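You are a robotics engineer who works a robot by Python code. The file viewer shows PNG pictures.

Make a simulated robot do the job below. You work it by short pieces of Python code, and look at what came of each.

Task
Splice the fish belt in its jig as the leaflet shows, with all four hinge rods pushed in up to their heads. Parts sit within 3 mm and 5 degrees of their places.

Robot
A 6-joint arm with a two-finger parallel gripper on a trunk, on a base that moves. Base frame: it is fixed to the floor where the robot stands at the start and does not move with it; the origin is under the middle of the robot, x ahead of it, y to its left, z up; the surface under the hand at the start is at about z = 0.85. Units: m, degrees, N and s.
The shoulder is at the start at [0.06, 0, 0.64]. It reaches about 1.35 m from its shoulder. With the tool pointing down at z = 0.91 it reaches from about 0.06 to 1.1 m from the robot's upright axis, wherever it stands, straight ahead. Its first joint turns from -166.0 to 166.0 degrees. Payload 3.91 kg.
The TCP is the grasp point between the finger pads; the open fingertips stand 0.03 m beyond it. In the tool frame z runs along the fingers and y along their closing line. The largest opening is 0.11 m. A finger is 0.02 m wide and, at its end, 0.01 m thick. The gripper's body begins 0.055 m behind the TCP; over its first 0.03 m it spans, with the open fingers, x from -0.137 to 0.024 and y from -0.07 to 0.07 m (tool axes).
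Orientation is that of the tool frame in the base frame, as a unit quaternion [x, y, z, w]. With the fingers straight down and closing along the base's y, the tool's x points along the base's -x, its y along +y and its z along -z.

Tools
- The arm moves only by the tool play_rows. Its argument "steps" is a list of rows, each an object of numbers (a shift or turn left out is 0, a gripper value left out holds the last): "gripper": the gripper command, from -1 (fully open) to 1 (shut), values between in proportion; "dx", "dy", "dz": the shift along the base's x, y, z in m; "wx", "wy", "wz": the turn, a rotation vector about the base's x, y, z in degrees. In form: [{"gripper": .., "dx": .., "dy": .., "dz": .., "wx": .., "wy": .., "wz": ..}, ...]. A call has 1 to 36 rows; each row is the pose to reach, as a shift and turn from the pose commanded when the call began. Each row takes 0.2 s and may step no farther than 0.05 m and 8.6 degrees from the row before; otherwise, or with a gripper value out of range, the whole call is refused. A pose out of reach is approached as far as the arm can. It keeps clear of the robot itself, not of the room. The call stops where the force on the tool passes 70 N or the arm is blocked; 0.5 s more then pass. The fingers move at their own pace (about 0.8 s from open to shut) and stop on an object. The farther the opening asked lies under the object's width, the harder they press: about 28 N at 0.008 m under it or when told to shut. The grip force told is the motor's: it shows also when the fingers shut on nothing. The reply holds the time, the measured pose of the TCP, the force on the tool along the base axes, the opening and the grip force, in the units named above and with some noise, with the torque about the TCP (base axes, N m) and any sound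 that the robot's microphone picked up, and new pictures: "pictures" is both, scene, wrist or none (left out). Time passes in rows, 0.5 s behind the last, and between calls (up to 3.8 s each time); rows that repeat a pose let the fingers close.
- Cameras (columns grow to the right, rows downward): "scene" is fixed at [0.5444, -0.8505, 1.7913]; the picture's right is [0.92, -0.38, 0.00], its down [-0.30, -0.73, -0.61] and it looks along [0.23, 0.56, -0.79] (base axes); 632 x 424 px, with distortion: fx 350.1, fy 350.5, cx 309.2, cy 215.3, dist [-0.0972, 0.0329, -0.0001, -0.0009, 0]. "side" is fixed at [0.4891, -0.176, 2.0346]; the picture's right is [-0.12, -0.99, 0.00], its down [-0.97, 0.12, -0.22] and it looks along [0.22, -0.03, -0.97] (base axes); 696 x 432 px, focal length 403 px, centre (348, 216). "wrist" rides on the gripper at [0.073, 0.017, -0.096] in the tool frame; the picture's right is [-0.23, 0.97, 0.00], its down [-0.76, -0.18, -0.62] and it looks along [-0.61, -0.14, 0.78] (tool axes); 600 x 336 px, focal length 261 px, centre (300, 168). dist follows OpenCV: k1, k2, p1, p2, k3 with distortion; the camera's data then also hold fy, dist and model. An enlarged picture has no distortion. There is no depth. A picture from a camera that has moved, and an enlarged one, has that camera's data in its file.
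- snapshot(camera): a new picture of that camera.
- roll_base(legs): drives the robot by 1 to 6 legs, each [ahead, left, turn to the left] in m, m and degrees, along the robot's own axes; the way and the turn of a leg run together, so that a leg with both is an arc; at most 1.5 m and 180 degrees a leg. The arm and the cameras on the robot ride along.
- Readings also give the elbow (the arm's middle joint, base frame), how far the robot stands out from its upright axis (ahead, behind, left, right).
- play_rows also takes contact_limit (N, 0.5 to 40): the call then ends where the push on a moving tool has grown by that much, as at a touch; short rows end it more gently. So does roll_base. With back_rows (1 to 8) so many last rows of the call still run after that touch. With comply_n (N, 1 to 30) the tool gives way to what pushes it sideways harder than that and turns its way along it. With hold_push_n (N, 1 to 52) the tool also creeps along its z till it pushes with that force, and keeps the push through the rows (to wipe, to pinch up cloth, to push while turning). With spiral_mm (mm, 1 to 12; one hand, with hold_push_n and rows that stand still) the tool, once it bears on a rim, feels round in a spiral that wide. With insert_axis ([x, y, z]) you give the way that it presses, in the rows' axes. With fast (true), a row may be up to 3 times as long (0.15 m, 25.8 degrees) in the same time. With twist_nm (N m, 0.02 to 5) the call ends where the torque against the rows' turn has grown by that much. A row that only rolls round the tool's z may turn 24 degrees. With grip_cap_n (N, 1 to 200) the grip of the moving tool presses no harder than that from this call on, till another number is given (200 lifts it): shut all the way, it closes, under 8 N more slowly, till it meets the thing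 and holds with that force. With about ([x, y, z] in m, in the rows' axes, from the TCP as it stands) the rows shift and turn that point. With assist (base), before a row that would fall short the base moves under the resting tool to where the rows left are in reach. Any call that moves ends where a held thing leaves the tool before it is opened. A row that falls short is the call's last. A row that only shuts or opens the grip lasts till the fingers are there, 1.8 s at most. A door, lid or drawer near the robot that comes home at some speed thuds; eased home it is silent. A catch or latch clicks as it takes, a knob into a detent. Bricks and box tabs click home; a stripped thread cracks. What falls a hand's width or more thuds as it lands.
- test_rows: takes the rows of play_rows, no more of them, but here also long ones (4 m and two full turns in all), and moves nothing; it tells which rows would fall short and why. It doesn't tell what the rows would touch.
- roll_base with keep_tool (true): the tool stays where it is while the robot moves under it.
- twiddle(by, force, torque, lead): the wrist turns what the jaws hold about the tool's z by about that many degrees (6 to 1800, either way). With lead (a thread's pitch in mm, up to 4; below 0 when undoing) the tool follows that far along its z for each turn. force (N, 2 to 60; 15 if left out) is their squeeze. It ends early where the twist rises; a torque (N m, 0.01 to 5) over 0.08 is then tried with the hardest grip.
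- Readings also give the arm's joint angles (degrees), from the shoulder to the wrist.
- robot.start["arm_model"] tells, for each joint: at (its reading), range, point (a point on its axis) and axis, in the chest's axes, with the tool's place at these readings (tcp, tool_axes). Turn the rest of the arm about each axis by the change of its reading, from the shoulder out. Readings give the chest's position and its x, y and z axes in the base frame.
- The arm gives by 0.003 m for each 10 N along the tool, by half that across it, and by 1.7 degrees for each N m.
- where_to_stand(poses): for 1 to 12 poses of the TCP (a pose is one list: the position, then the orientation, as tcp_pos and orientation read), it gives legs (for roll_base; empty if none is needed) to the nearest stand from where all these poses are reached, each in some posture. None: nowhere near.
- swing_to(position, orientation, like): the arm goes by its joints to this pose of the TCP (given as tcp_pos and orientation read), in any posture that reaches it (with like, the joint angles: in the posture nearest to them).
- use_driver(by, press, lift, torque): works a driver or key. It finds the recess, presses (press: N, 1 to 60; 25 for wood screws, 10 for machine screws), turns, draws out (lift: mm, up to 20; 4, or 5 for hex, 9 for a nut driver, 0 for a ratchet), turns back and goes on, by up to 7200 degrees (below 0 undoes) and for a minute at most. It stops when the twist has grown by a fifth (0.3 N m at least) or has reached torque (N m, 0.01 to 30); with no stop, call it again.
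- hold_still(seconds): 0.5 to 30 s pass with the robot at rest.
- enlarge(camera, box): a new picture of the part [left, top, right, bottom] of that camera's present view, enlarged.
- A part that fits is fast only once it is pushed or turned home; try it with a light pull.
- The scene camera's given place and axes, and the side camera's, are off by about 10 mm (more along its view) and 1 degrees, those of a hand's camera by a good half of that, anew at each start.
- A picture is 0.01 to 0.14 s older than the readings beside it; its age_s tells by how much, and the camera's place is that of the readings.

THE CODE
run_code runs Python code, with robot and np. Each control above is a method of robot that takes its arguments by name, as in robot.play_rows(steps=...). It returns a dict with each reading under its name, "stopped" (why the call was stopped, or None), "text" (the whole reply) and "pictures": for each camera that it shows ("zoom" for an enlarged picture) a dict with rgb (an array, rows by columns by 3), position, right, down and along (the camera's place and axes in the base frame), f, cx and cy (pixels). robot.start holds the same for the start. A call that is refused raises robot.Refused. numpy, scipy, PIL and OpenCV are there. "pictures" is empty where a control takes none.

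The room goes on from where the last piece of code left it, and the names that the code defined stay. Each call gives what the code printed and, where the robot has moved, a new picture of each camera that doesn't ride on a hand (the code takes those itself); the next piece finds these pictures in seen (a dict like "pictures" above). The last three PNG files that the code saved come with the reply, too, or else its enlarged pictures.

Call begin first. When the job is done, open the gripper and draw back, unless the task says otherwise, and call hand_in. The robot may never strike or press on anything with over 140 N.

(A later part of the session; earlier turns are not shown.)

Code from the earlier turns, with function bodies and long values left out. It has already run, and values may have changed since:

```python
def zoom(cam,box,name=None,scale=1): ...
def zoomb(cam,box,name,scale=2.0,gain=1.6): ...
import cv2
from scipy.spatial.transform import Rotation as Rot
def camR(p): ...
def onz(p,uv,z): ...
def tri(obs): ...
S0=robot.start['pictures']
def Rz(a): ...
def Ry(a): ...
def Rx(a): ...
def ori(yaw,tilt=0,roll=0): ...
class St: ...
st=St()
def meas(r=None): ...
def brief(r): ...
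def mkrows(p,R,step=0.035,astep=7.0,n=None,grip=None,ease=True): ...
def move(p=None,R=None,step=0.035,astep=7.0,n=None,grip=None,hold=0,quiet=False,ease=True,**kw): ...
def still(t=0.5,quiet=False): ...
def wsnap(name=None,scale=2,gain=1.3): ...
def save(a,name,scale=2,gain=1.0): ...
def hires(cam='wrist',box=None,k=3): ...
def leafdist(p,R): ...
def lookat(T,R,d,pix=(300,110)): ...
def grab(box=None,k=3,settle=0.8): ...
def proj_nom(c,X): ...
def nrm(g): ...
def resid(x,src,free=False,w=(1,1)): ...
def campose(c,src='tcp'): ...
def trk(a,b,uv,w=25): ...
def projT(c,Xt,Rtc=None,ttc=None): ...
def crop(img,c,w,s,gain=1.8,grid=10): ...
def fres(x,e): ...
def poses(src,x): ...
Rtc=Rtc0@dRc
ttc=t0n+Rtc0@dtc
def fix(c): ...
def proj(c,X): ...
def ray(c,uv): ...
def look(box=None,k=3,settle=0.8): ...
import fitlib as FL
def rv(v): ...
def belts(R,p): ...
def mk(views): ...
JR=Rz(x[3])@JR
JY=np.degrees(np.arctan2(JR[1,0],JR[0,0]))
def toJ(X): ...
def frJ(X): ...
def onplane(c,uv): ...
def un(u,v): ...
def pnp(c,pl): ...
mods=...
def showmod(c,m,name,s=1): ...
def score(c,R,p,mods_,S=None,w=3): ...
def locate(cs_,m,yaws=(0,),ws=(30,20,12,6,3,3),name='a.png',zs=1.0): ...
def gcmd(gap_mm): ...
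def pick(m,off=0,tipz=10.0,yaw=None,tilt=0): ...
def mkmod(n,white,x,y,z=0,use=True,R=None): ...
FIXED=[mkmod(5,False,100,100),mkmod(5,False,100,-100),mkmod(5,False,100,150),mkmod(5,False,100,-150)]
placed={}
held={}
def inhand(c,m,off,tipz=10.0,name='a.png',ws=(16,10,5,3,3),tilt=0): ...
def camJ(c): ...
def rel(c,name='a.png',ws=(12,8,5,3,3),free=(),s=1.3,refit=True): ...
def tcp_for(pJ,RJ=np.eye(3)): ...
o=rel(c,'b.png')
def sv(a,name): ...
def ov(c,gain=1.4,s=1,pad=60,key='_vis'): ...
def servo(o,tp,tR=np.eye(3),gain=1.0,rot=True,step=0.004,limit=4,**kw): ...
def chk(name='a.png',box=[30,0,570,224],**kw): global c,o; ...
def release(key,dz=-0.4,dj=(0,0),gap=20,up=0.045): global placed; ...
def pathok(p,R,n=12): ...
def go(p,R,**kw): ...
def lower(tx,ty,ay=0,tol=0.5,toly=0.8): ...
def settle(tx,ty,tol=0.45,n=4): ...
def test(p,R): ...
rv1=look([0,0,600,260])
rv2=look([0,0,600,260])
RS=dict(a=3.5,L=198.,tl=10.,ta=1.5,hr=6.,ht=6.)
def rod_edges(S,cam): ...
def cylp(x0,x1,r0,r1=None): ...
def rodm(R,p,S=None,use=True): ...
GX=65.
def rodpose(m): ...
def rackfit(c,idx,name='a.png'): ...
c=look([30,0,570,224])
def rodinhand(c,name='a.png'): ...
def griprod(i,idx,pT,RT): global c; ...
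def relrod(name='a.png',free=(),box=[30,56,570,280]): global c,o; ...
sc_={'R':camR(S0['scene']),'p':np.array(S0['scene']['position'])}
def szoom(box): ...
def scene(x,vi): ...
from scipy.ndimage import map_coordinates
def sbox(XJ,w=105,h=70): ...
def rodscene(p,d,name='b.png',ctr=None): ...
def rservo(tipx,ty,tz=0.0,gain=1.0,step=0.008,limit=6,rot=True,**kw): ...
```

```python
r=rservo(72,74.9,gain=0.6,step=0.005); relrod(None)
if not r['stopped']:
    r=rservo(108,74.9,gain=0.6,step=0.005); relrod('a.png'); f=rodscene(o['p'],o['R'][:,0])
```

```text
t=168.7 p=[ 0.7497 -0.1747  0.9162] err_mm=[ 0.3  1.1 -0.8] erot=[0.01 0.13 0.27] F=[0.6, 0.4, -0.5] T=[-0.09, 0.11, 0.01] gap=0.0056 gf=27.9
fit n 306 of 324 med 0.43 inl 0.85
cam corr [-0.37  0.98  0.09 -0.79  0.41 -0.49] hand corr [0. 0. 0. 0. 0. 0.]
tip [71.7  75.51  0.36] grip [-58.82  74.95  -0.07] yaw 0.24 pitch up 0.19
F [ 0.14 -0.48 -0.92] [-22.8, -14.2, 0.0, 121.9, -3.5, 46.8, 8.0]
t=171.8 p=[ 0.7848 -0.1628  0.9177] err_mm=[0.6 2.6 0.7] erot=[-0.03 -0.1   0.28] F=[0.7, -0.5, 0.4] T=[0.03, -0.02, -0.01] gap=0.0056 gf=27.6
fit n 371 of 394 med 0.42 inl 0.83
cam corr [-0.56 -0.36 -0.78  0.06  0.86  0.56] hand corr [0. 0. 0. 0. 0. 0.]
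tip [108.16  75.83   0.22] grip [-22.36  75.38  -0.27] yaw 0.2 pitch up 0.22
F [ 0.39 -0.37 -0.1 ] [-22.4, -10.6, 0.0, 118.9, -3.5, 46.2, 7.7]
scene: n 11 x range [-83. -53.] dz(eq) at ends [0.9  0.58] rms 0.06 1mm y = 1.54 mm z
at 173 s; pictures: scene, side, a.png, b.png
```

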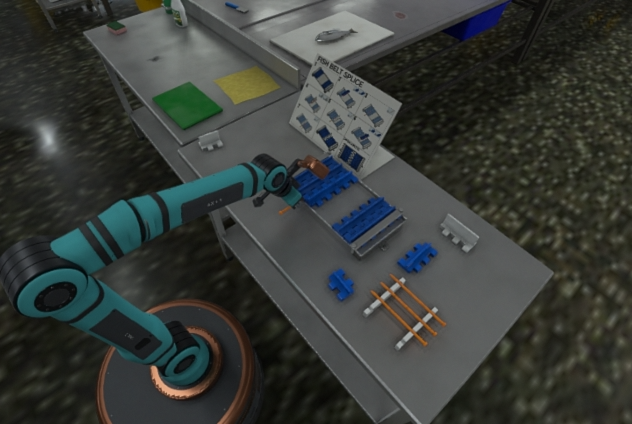

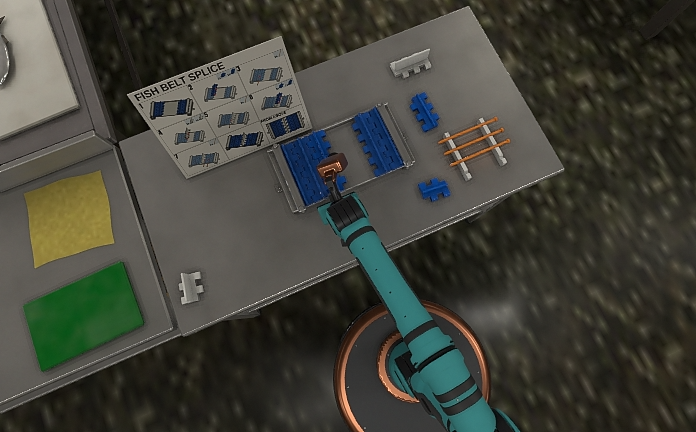

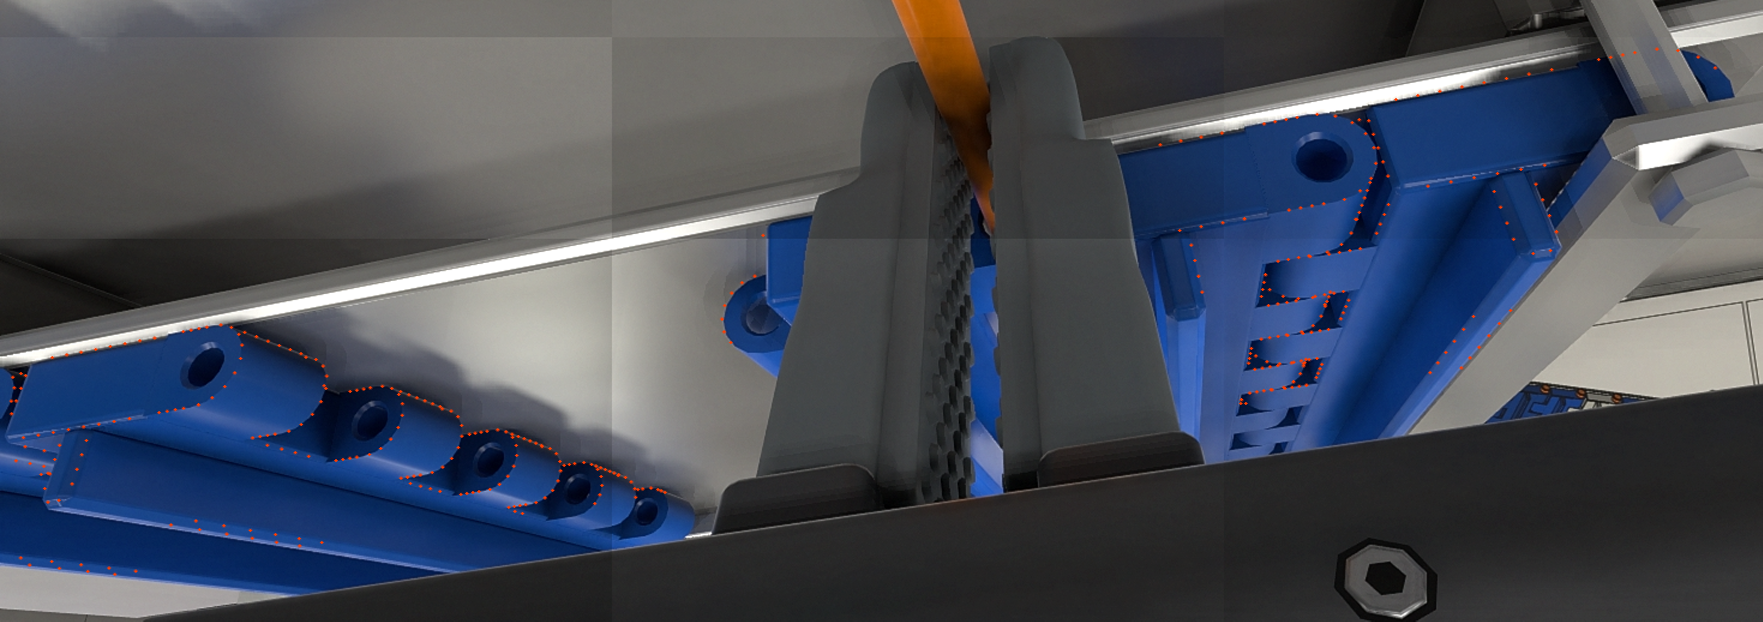

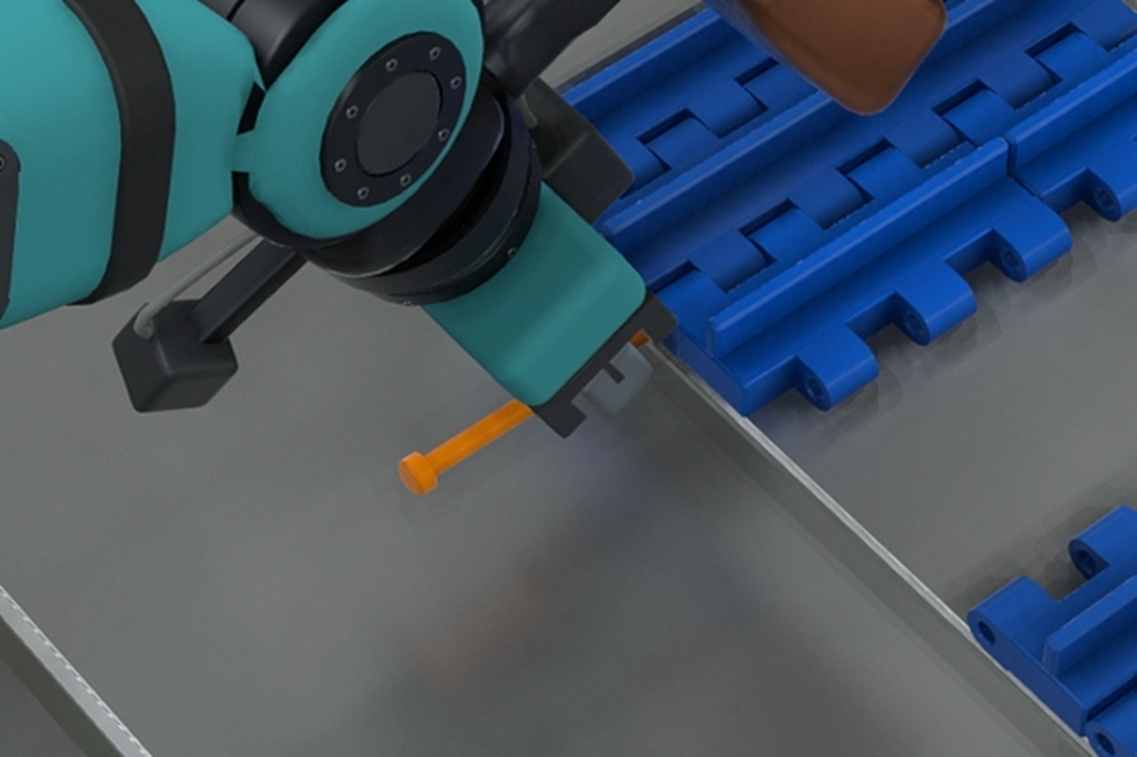

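```python
def behindhead(ty,tipx):
    move(grip=gcmd(24),hold=2); held.clear()
    move(st.p+[0,0,0.03],step=0.012,quiet=True)
    xh=tipx-RS['L']-RS['ht']
    move(frJ([xh-20,ty,60]),ori(JY,0),quiet=True)
    move(grip=1,hold=3,quiet=True)
    r=move(frJ([xh-20,ty,23]),ori(JY,0),step=0.012,contact_limit=5)
behindhead(75,108)
save(szoom(sbox([-40,75,0]))['rgb'],'b.png',1.8,1.4)
```

```text
t=173.7 p=[ 0.7861 -0.1647  0.9188] err_mm=[1.9 0.7 1.8] erot=[-0.15 -0.01  0.26] F=[-0.2, 0.4, -0.5] T=[-0.01, 0.01, 0.0] gap=0.0238 gf=0.0 mF=[0.14, -0.01, 0.11]
t=180.1 p=[ 0.7052 -0.1867  0.9216] err_mm=[-0.6  0.9  1.5] erot=[-0.05  0.34  0.12] F=[0.1, -0.3, -0.4] T=[0.02, 0.05, -0.01] gap=0.0003 gf=22.0
at 180 s; pictures: scene, side, b.png
```

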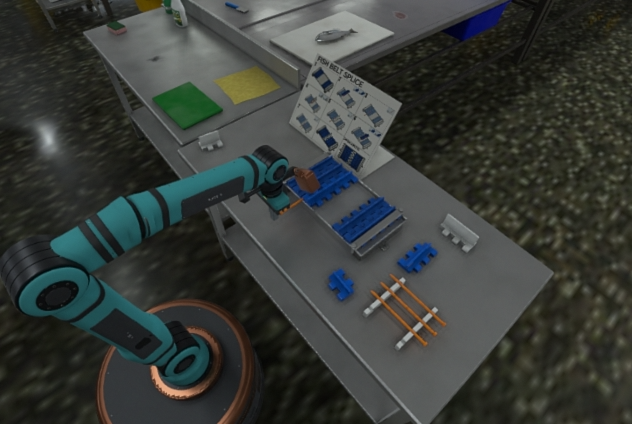

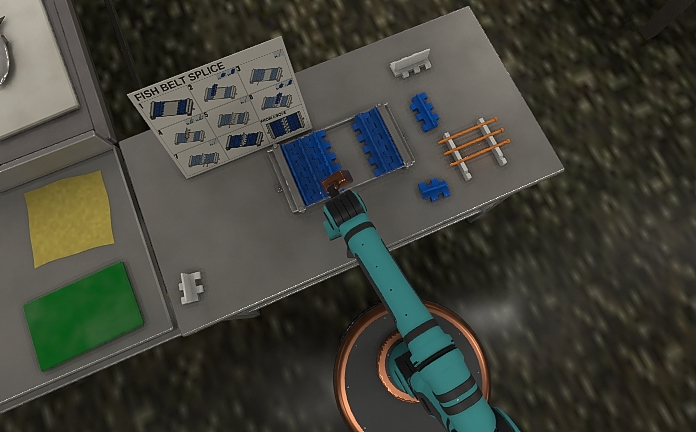

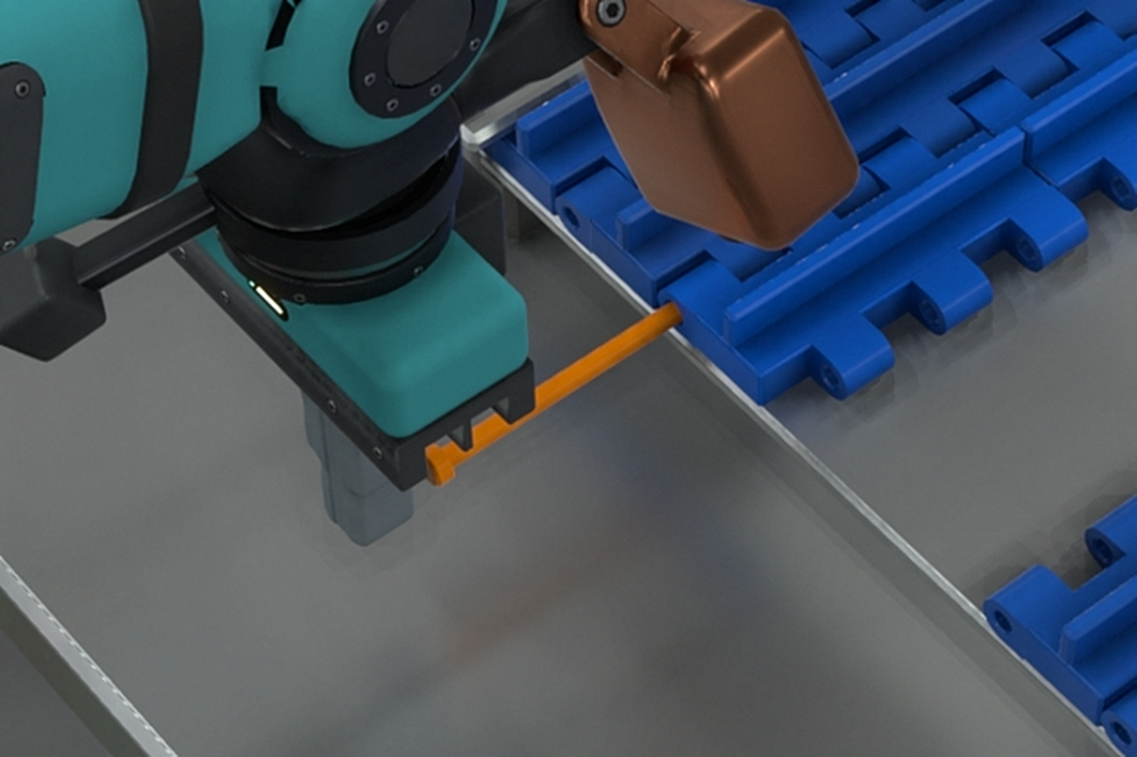

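```python
def pushto(xj,ty,limit=6,step=0.005,tz=22.5):
    r=move(frJ([xj,ty,tz]),ori(JY,0),step=step,contact_limit=limit,ease=False)
    r2=still(0.6,quiet=True); print('  at J',toJ(r2['tcp_pos']).round(1),'F_J',(JR.T@r2['mean force']).round(1)); return r
r=pushto(-70,74.5)
if not r['stopped']: r=pushto(-31,74.5)
relrod('a.png')
print(o['pT'])
save(szoom(sbox([-10,75,0]))['rgb'],'b.png',1.8,1.4)
```

```text
t=182.3 p=[ 0.7479 -0.1747  0.9208] err_mm=[0.4 0.9 1.2] erot=[-0.18  0.44  0.12] F=[-0.2, 0.0, -1.1] T=[0.01, -0.01, 0.03] gap=0.0003 gf=22.3
  at J [-69.5  75.3  23.6] F_J [ 0.1 -0.2  0.3]
t=185.0 p=[ 0.784  -0.1629  0.92  ] err_mm=[-0.9  1.5  0.4] erot=[-0.18  0.44  0.01] F=[-0.2, 0.0, -0.1] T=[-0.02, 0.01, 0.01] gap=0.0003 gf=22.3
  at J [-31.5  76.2  22.9] F_J [ 0.2 -0.2 -0. ]
fit n 160 of 167 med 0.46 inl 0.82
cam corr [ 0.87 -0.52 -0.26  0.7  -0.44  1.2 ] hand corr [0. 0. 0. 0. 0. 0.]
F [-0.11  0.48 -0.03] [-21.6, -2.3, 0.0, 108.3, 0.0, 74.2, 5.1]
[-30.1715  76.4529  22.5692]
at 186 s; pictures: scene, side, a.png, b.png
```

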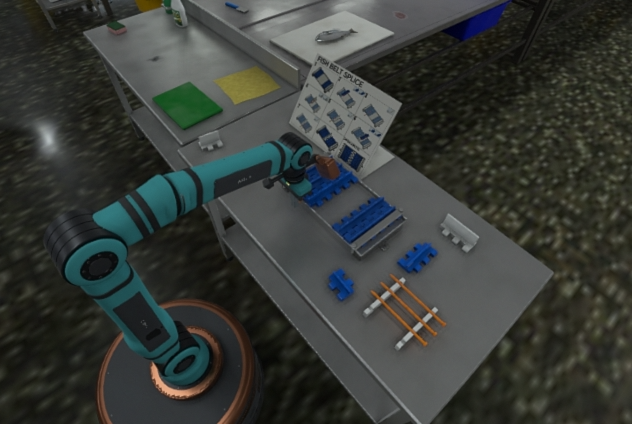

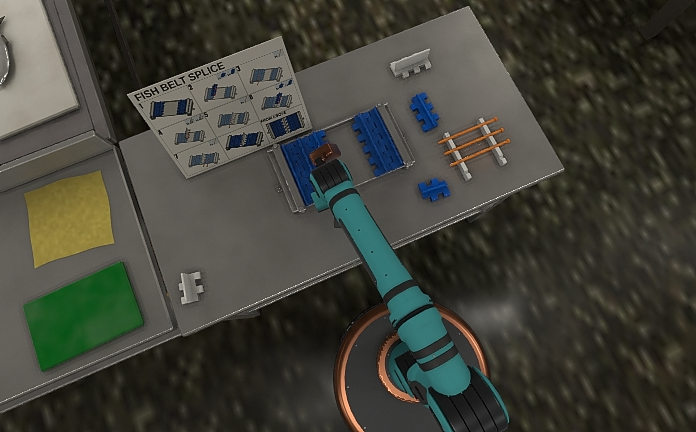

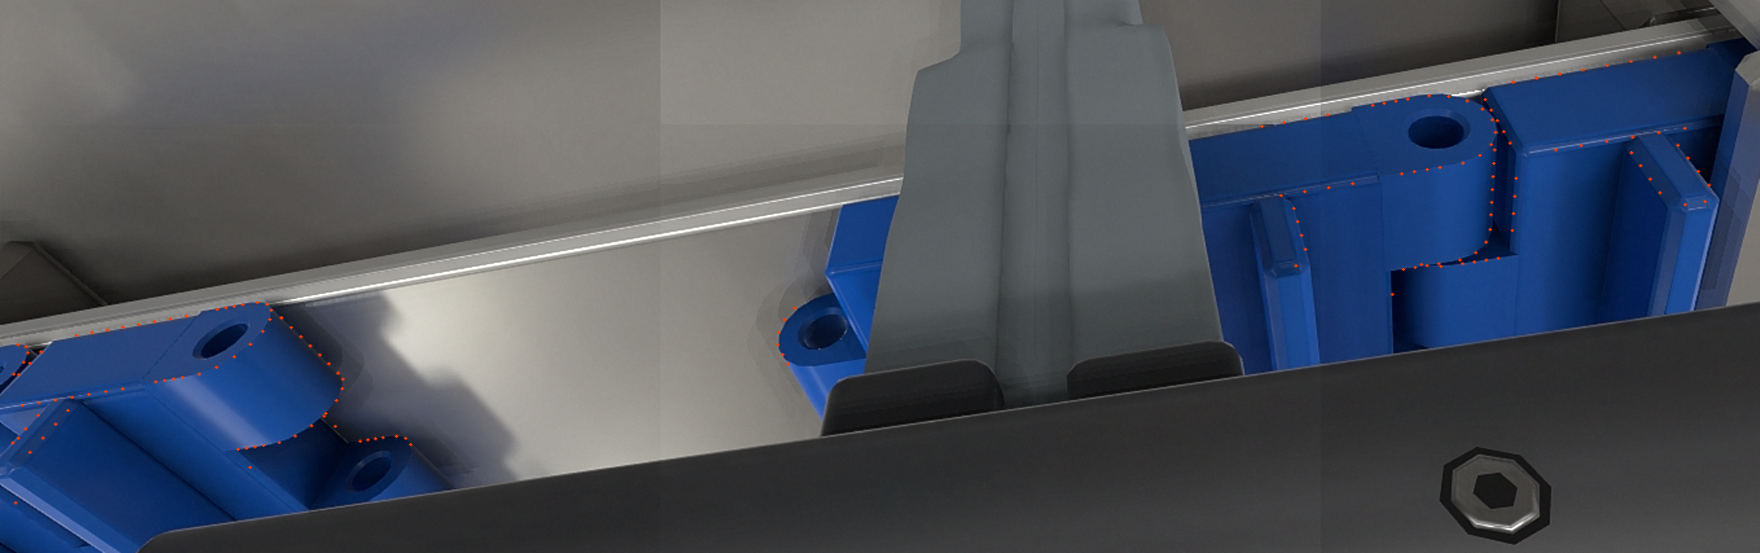

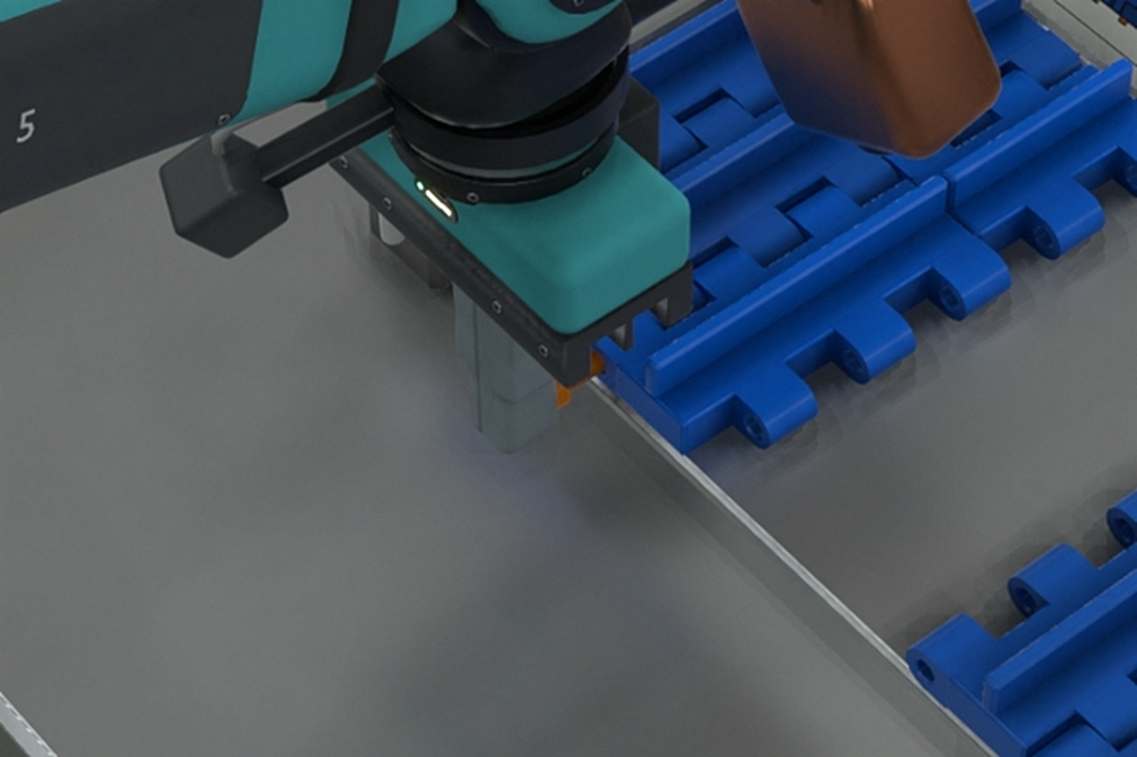

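```python
r=pushto(-22,74,limit=8,step=0.002,tz=23)
if not r['stopped']: r=pushto(-13.5,74,limit=8,step=0.001,tz=23)
print(r['text'])
relrod(None); print(o['pT'])
save(szoom(sbox([-10,75,0]))['rgb'],'b.png',1.8,1.4)
```

```text
t=187.8 p=[ 0.793  -0.1616  0.9209] err_mm=[-0.6  0.7  0.8] erot=[-0.05  0.34  0.12] F=[0.2, 0.8, 0.4] T=[-0.01, 0.02, 0.01] gap=0.0003 gf=22.1
  at J [-22.2  74.9  23.9] F_J [-0.4 -0.4 -0.1]
t=190.5 p=[ 0.8006 -0.1569  0.9201] err_mm=[-1.2  3.  -0. ] erot=[-0.16  0.32  0.12] F=[-4.5, -1.7, 0.3] T=[-0.03, 0.08, 0.0] gap=0.0003 gf=21.9
  at J [-13.7  77.1  23. ] F_J [-5.3  0.7  1.1]
time: 190.5
tcp_pos: [0.8006, -0.1569, 0.9201]
orientation: [-0.146, 0.989, -0.001, -0.003]
contact_force: [-4.5, -1.7, 0.3]
wrist_torque: [-0.03, 0.08, 0.0]
finger_gap: 0.0003
gripper_force: 21.9
joint angles: [-21.4, -0.8, 0.0, 106.7, 0.0, 74.3, 4.8]
elbow: [0.3003, -0.3581, 1.233]
joints allow a turn about the tool's z of: [160.0, -170.0]
robot x, y, heading: [0.2011, -0.3678, 0.2]
stands out: [0.751, 0.305, 0.305, 0.305]
chest position: [0.2649, -0.3713, 0.6379]
chest axes: [[1.0, 0.0048, -0.0025], [-0.0048, 1.0, -0.0007], [0.0025, 0.0007, 1.0]]
fit n 197 of 214 med 0.4 inl 0.79
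cam corr [-0.54 -0.75  0.    1.38 -0.55  1.08] hand corr [0. 0. 0. 0. 0. 0.]
F [-5.45  0.44  0.83] [-21.3, -0.7, 0.0, 106.7, 0.1, 74.5, 4.8]
[-14.6359  75.7707  22.8797]
at 192 s; pictures: scene, side, b.png
```

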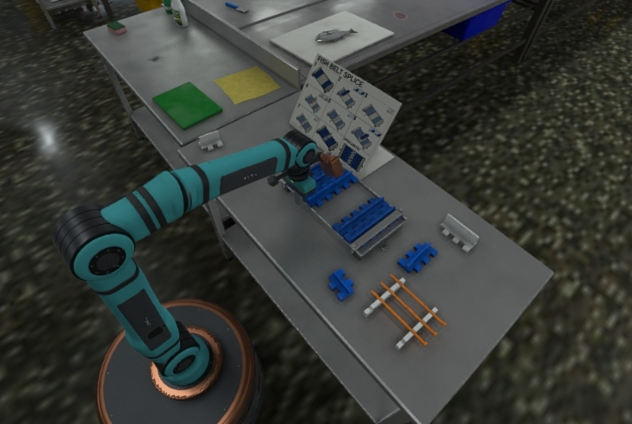

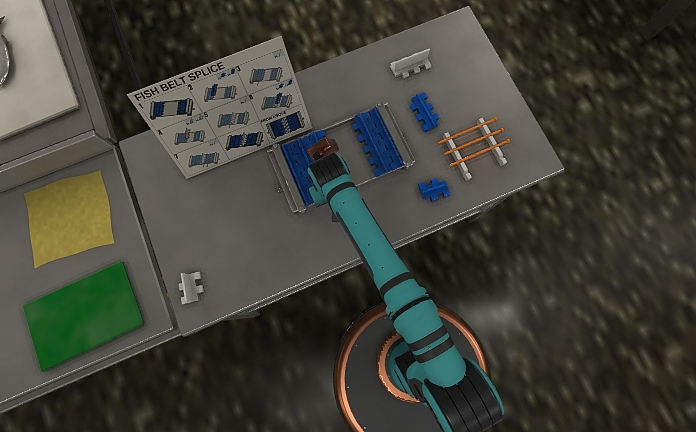

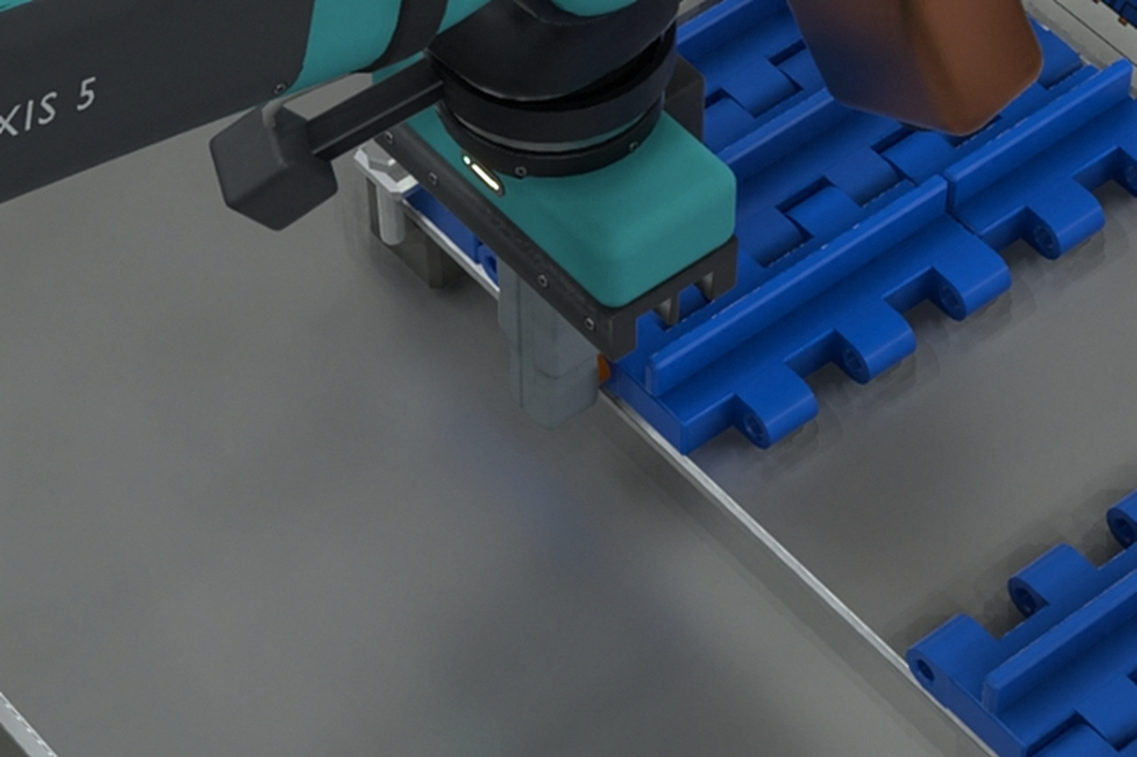

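```python
r=pushto(-12,74,limit=15,step=0.0008,tz=23); relrod(None); print(o['pT'])
move(frJ([-35,74.5,24]),step=0.008,quiet=True)
move(frJ([-20,60,90]),grip=-1,hold=2,quiet=True)
rodsJ={}
def seat(keys,free=(),name='a.png',box=[30,0,570,224]):
    global c,o
    c=look(box); o=rel(c,None,free=free)
    for k_ in keys:
        y=k_; ms0=[dict(m,use=False) for m in FIXED+list(placed.values())]
        def scene(x,vi): return o['Rc'],o['pc'],ms0+[rodm(np.eye(3),[x[0],y+x[1],x[2]])],RS|FL.SH|{'hr':RS['hr']}
        x,sd=FL.fit(scene,[0.5,0,-0.3],[c],ws=(12,6,3,3),prior=lambda x:np.array([0,0.3,3])*(x-[0,0,-0.3]),Rtc=Rtc,ttc=ttc,thr=1.0); print('rod',y,'head underside at',x.round(2))
    if name:
        uv=proj(c,frJ([0,np.mean(keys),0])); w=int(120+(max(keys)-min(keys))*2.6)
        a=c['rgb'][max(0,int(uv[1]-w*0.5)):int(uv[1]+w*0.6),max(0,int(uv[0]-w)):int(uv[0]+w)]
        save(a,name,min(4,1700/a.shape[1]),1.4)
seat([75],free=['r1s','r1l'])
```

```text
t=192.8 p=[ 0.8009 -0.1571  0.9201] err_mm=[-2.3  2.3 -0. ] erot=[-0.08  0.57  0.23] F=[-13.0, -2.2, -0.8] T=[-0.04, 0.26, 0.0] gap=0.0003 gf=21.8
  at J [-13.5  76.9  23. ] F_J [-13.5   0.8   0.5]
fit n 197 of 216 med 0.39 inl 0.84
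cam corr [-0.54 -0.65 -0.    1.39 -0.3   0.59] hand corr [0. 0. 0. 0. 0. 0.]
F [-14.44   1.06   0.98] [-21.3, -0.6, 0.0, 106.6, 0.2, 74.6, 4.6]
[-14.4766  75.5809  22.8768]
fit n 645 of 649 med 0.35 inl 0.9
cam corr [ 1.19  0.78 -0.56  0.19  0.13  0.18] hand corr [ 0. -0. -0.  0. -0.  0.]
r1s [160.39  49.8    0.16] [0.   0.   0.13]
r1l [60.68 50.02  0.05] [0.   0.   0.04]
fit n 37 of 45 med 0.52 inl 0.81
rod 75 head underside at [ 1.23 -0.35 -0.22]
at 198 s; pictures: scene, side, a.png
```

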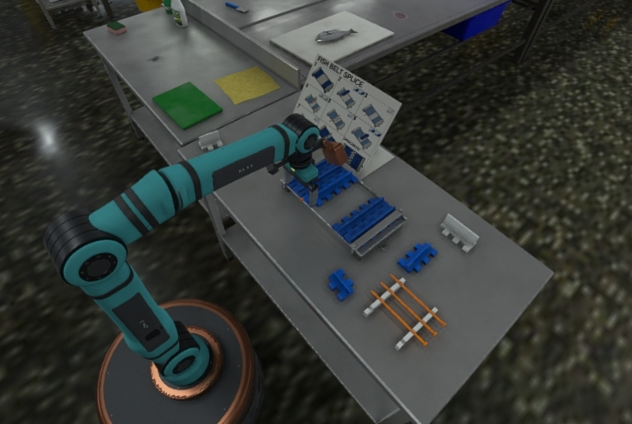

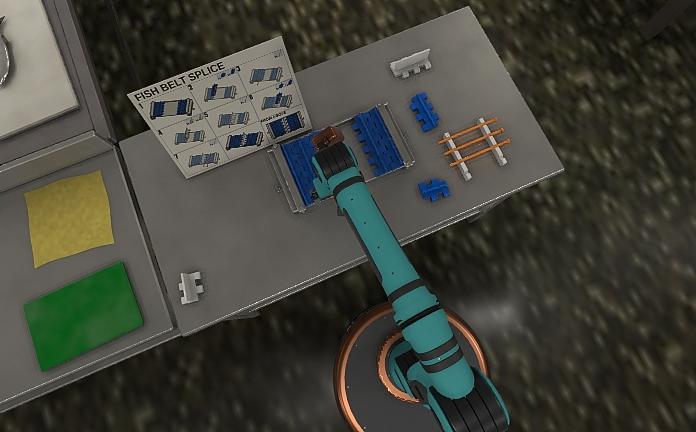

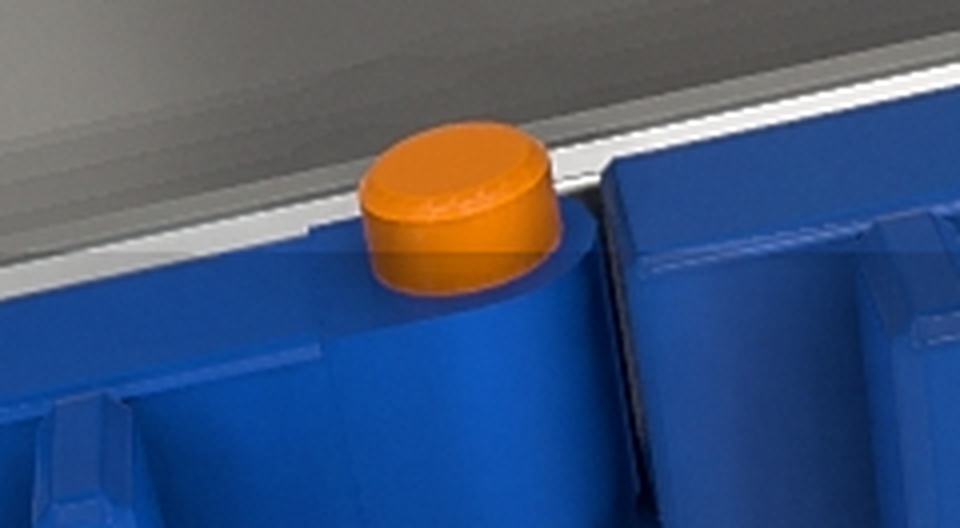

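```python
placed['rod1']=rodm(np.eye(3),[1.2,74.8,-0.3],use=False)
m=mods['wl']
go(frJ([0,0,170]),st.R,quiet=True)
p=m['c']+[0,0,0.16]-Rz(m['yaw'])@[0.02,0,0]+[-0.03,0,0]; print(test(p,ori(m['yaw'],0)))
go(p,ori(m['yaw'],0),grip=-1)
c=look([130,0,570,224]); showmod(c,m,'b.png',2); print(st.last['joint angles'],st.last['elbow'])
```

```text
every row is in reach
t=202.6 p=[ 1.199  -0.4342  1.0181] err_mm=[-0.5 -0.3  0.1] erot=[0.32 0.05 0.17] F=[0.3, 0.6, 0.1] T=[-0.03, 0.02, 0.01] gap=0.1098 gf=0.2
[4.1, 38.5, 0.0, 39.9, 0.2, 101.4, 67.5] [0.6697, -0.3986, 1.0723]
at 203 s; pictures: scene, side, b.png
```

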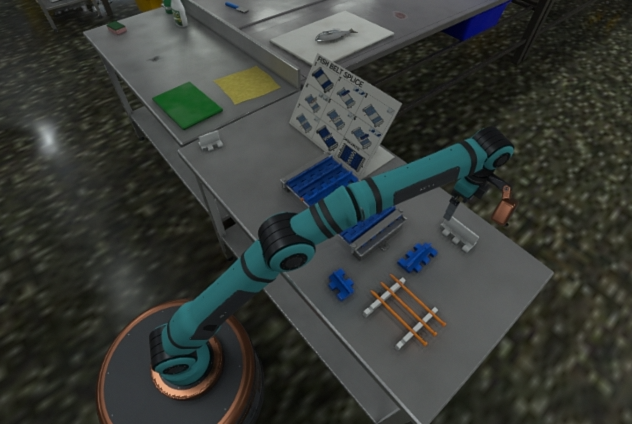

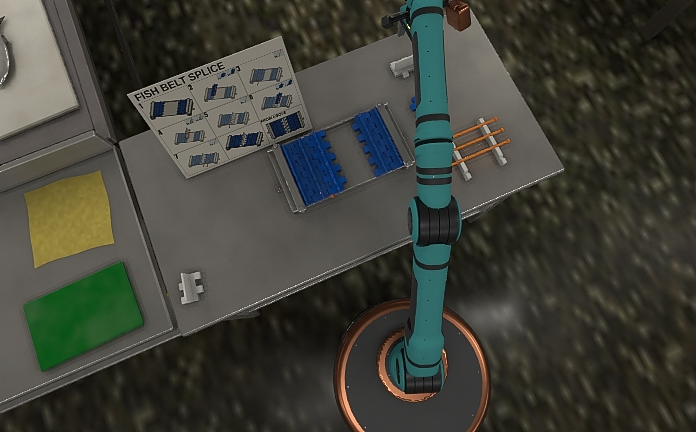

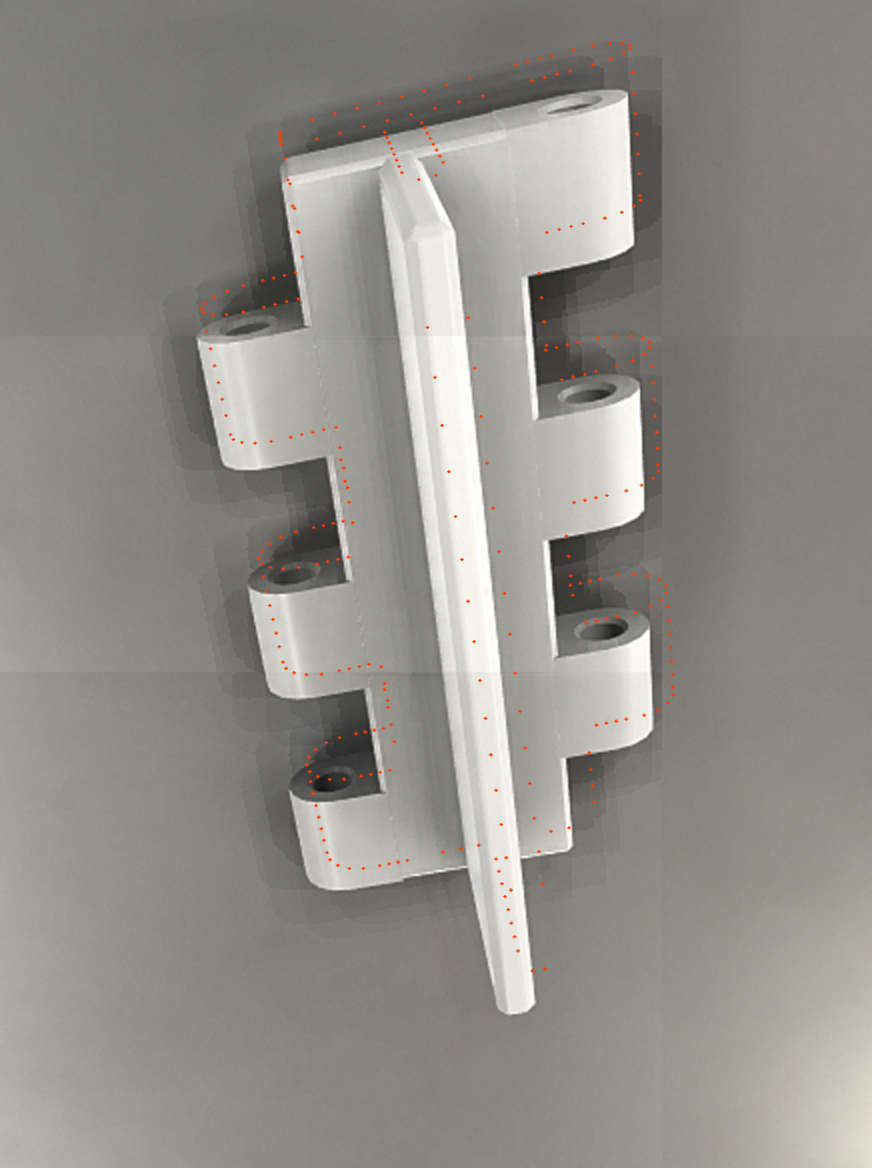

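```python
FL.SH.update(wt=2.9,wh=50.)
m['c']=m['c']+Rz(m['yaw'])@[0.005,-0.002,0]
locate([c],m,yaws=(0,-3),ws=(16,10,6,3,3),zs=2,name=None)
vs=[c,rv1,rv2]
def scene(x,vi):
    c_=vs[vi]; S=dict(FL.SH); S['wh']+=x[4]; S['wt']+=x[5]; d=x[6+3*vi:9+3*vi]
    return c_['R'],c_['p']*1000+d,[dict(n=3,white=True,R=Rz(m['yaw']+x[3]),p=m['c']*1000+x[:3])],S
x,sd=FL.fit(scene,np.zeros(15),vs,ws=(20,12,6,3,3),prior=lambda x:np.r_[x[2]*2,x[6:9]*5,x[9:]*1.0],Rtc=Rtc,ttc=ttc); print(x)
sv(FL.overlay(c,1.1,2,30),'a.png'); sv(FL.overlay(rv2,1.1,3,30),'b.png')
```

```text
0 [-0.9375  0.2523  0.529  -1.7516] 0.86
-3 [-0.9375  0.2523  0.529  -1.7516] 0.86
located [ 1.2347 -0.458   0.8585] -73.12106756472302
fit n 541 of 575 med 0.26 inl 0.89
[ 0.0089 -0.0267 -0.0287  0.0169  2.8973  0.0443  0.0313 -0.0176 -0.0214 -0.6827  0.6942  0.0145 -0.1203 -0.2317  0.6535]
at 203 s; pictures: a.png, b.png
```

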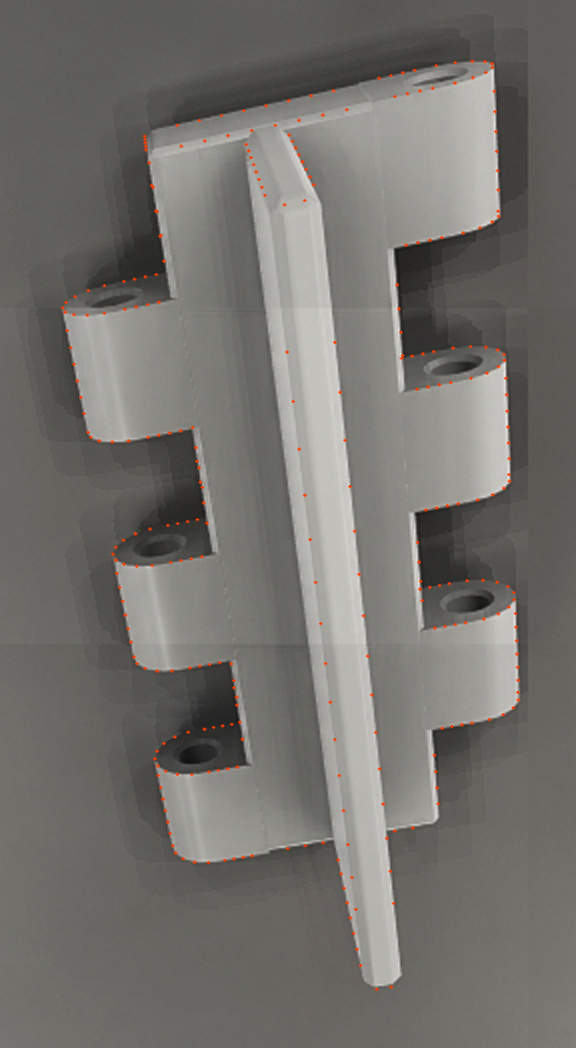

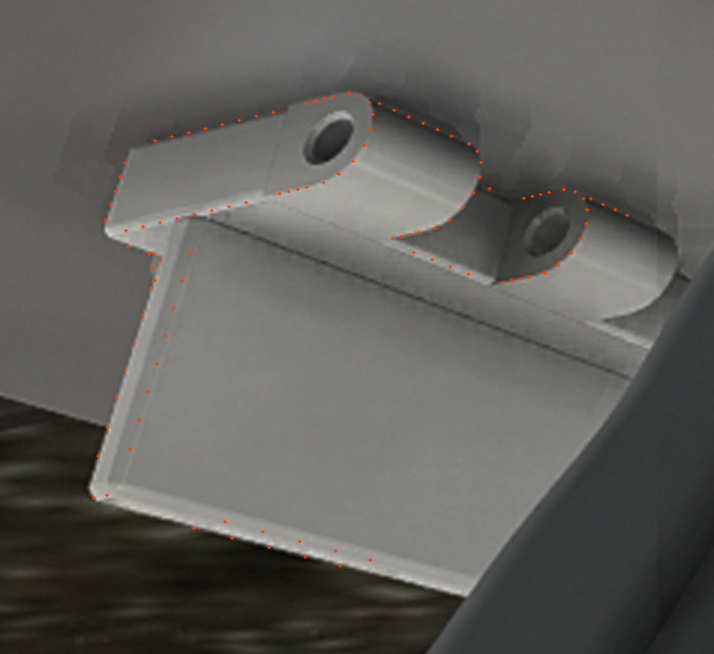

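```python
FL.SH.update(wh=52.9,wt=2.95)
r=pick(m,off=-3,tipz=22)
assert not r['stopped']; print(st.last['elbow'])
move(st.p+[0,0,0.03],step=0.01)
c=look([130,0,470,224]); inhand(c,m,-3,tipz=22)
go(st.p+[-0.03,0,0.10],st.R,quiet=True)
p,R=tcp_for([140,0,85]); go(p,R)
p,R=tcp_for([140.5,-0.7,30]); go(p,R,step=0.015,contact_limit=5)
chk('b.png',free=['r1s','r1l'])
```

```text
t=205.2 p=[ 1.2336 -0.4537  0.9749] err_mm=[-0.2  1.4 -0.6] erot=[ 0.23  0.12 -0.21] F=[-0.8, -0.1, -0.4] T=[0.01, -0.03, -0.01] gap=0.026 gf=0.1
t=208.5 p=[ 1.234  -0.4537  0.9102] err_mm=[ 0.2  1.4 -0.3] erot=[ 0.32  0.05 -0.21] F=[-0.4, -0.7, 0.2] T=[-0.05, 0.02, -0.03] gap=0.026 gf=0.0
t=209.6 p=[ 1.2342 -0.4537  0.9107] err_mm=[0.4 1.4 0.2] erot=[ 0.23  0.12 -0.21] F=[-0.1, -0.7, -1.4] T=[0.04, -0.04, 0.02] gap=0.0055 gf=28.8 mF=[-0.17, 0.34, 0.07]
[0.6848, -0.4068, 1.0571]
t=211.1 p=[ 1.2346 -0.4549  0.9406] err_mm=[0.8 0.2 0.1] erot=[ 0.23  0.12 -0.21] F=[-1.0, 0.1, -0.1] T=[0.01, -0.01, 0.01] gap=0.0055 gf=28.1
fit n 149 of 160 med 0.25 inl 0.87
inhand [ 0.5282  0.095  -0.8392 -0.2765  0.0495 -0.0741] [0.0709 0.0403 0.1709 0.0834 0.1677 0.0521]
t=217.5 p=[ 0.9651 -0.1869  1.0351] err_mm=[-1.6  1.2  0.2] erot=[ 0.04  0.13 -0.07] F=[-0.1, -0.2, -0.8] T=[0.0, -0.04, -0.02] gap=0.0055 gf=27.7
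t=220.2 p=[ 0.9676 -0.1876  0.9813] err_mm=[0.2 1.  1.4] erot=[ 0.04  0.13 -0.07] F=[0.6, -0.6, -0.7] T=[0.01, 0.02, -0.02] gap=0.0055 gf=28.4
fit n 855 of 892 med 0.4 inl 0.81
cam corr [ 0.5  -0.32 -0.29  0.28  0.93  0.77] hand corr [-0.04  0.04  0.07  0.01  0.13 -0.01]
r1s [160.44  49.68   0.25] [0.   0.   0.01]
r1l [60.77 49.82 -0.24] [0.   0.   0.19]
held in jig [140.23   0.17  30.58] [0.09 0.39 0.02]
F [-0.07, -0.3, -0.82] [0.9675, -0.1876, 0.9815]
at 221 s; pictures: scene, side, a.png, b.png
```

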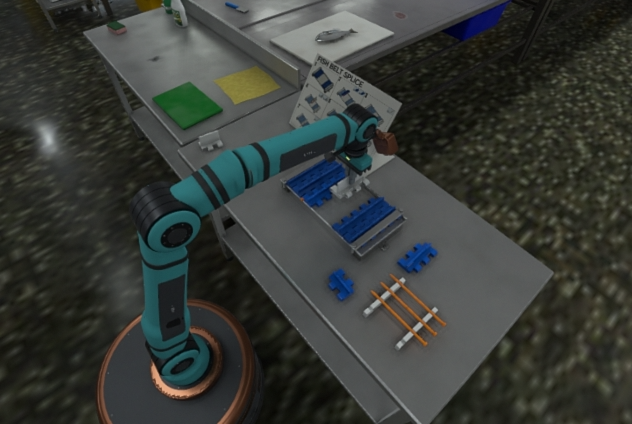

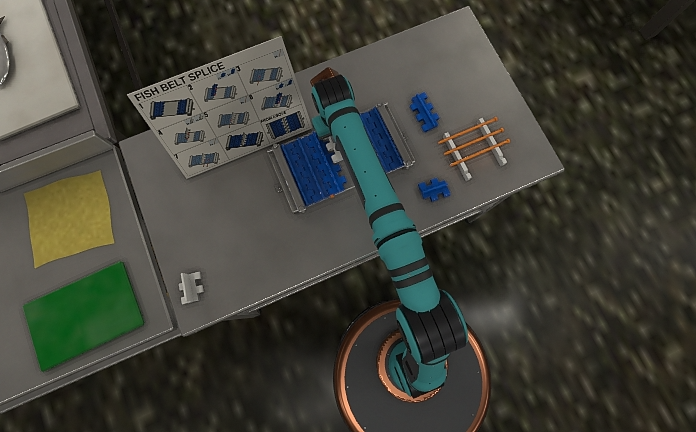

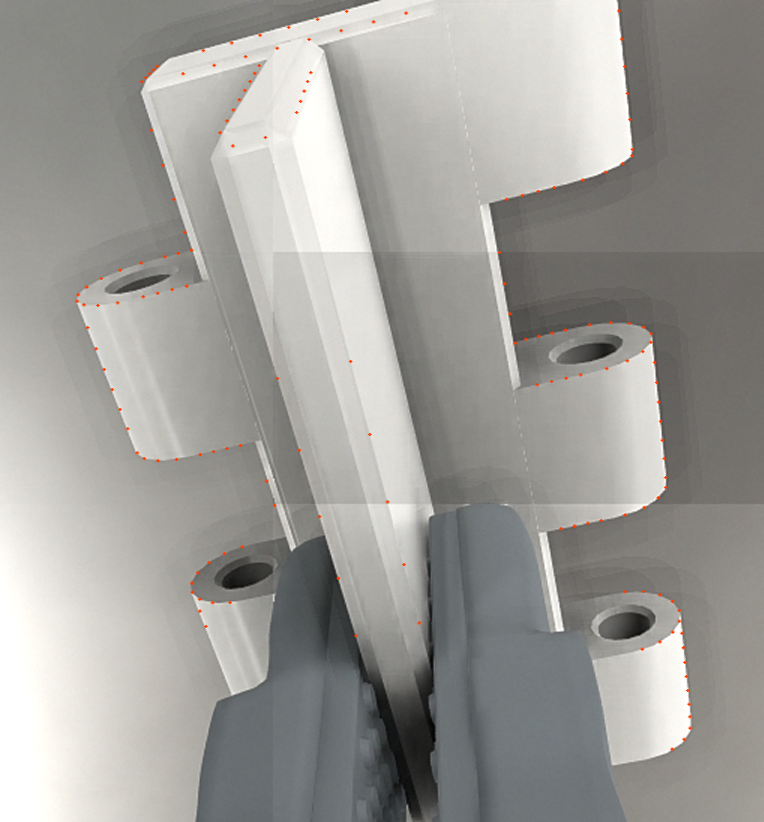

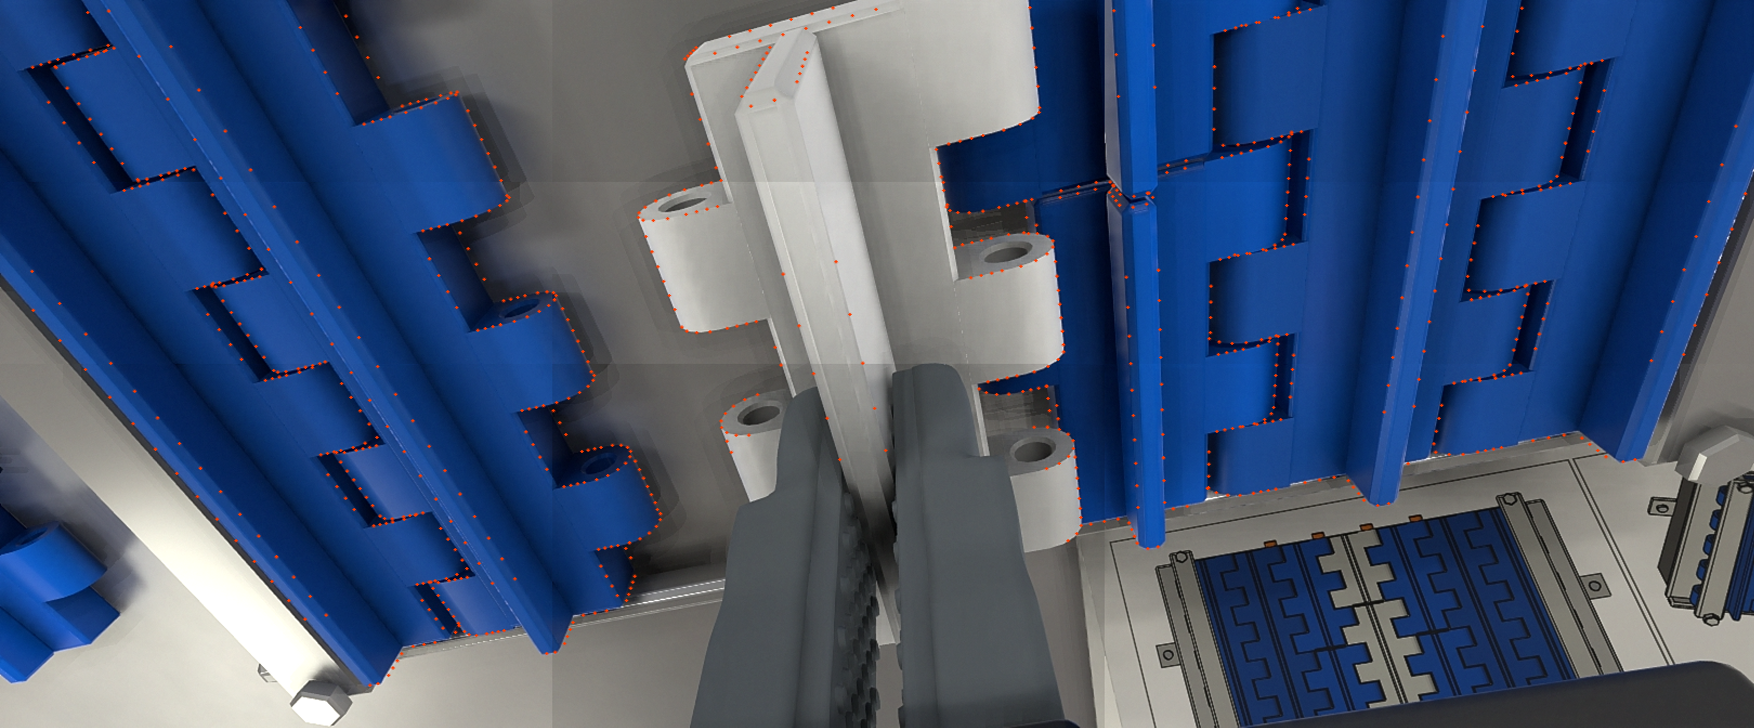

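```python
lower(140.45,-0.2,-0.5,tol=0.4)
```

```text
t=222.7 p=[ 0.9665 -0.1878  0.9686] err_mm=[-1.   1.6  0.8] erot=[0.09 0.08 0.06] F=[0.2, -0.6, -0.2] T=[0.01, 0.0, 0.0] gap=0.0055 gf=27.9
fit n 829 of 863 med 0.38 inl 0.81
cam corr [ 0.52 -1.09 -0.81  1.08  0.44  0.29] hand corr [-0.01 -0.01  0.02 -0.   -0.04 -0.01]
held in jig [140.95  -0.76  18.31] [ 0.17 -0.26  0.04]
F [-0.12, -0.09, -1.07] [0.9664, -0.1879, 0.969]
t=224.1 p=[ 0.9665 -0.1886  0.9685] err_mm=[-0.8  0.7  0.5] erot=[-0.22 -0.02  0.09] F=[-0.3, -0.4, -0.8] T=[-0.01, 0.02, 0.03] gap=0.0055 gf=27.8
fit n 828 of 867 med 0.38 inl 0.79
cam corr [ 1.32 -0.07  0.12  1.14  0.8  -0.  ] hand corr [ 0.01  0.   -0.02  0.02 -0.01  0.01]
held in jig [140.56  -0.69  18.45] [-0.25  0.07  0.04]
F [0.04, -0.1, -1.36] [0.9665, -0.1886, 0.9685]
t=226.5 p=[ 0.9685 -0.1896  0.9624] err_mm=[0. 0. 0.] erot=[0. 0. 0.] F=[0.4, -0.3, -0.4] T=[0.04, -0.07, 0.03] gap=0.0055 gf=28.0 STOP:stopped in row 6: the force on the tool changed by as much as was asked; the commanded pose now lies on the row's line, as far along as the tool got
fit n 821 of 856 med 0.41 inl 0.79
cam corr [ 0.07  0.93 -0.72  1.34  0.77  0.09] hand corr [ 0.23 -0.07 -0.03 -0.03 -0.33 -0.03]
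held in jig [141.16  -1.56  11.62] [-0.29 -0.31 -0.  ]
F [0.16, -0.19, -0.37] [0.9684, -0.1896, 0.9624]
at 227 s; pictures: scene, side, a.png
```

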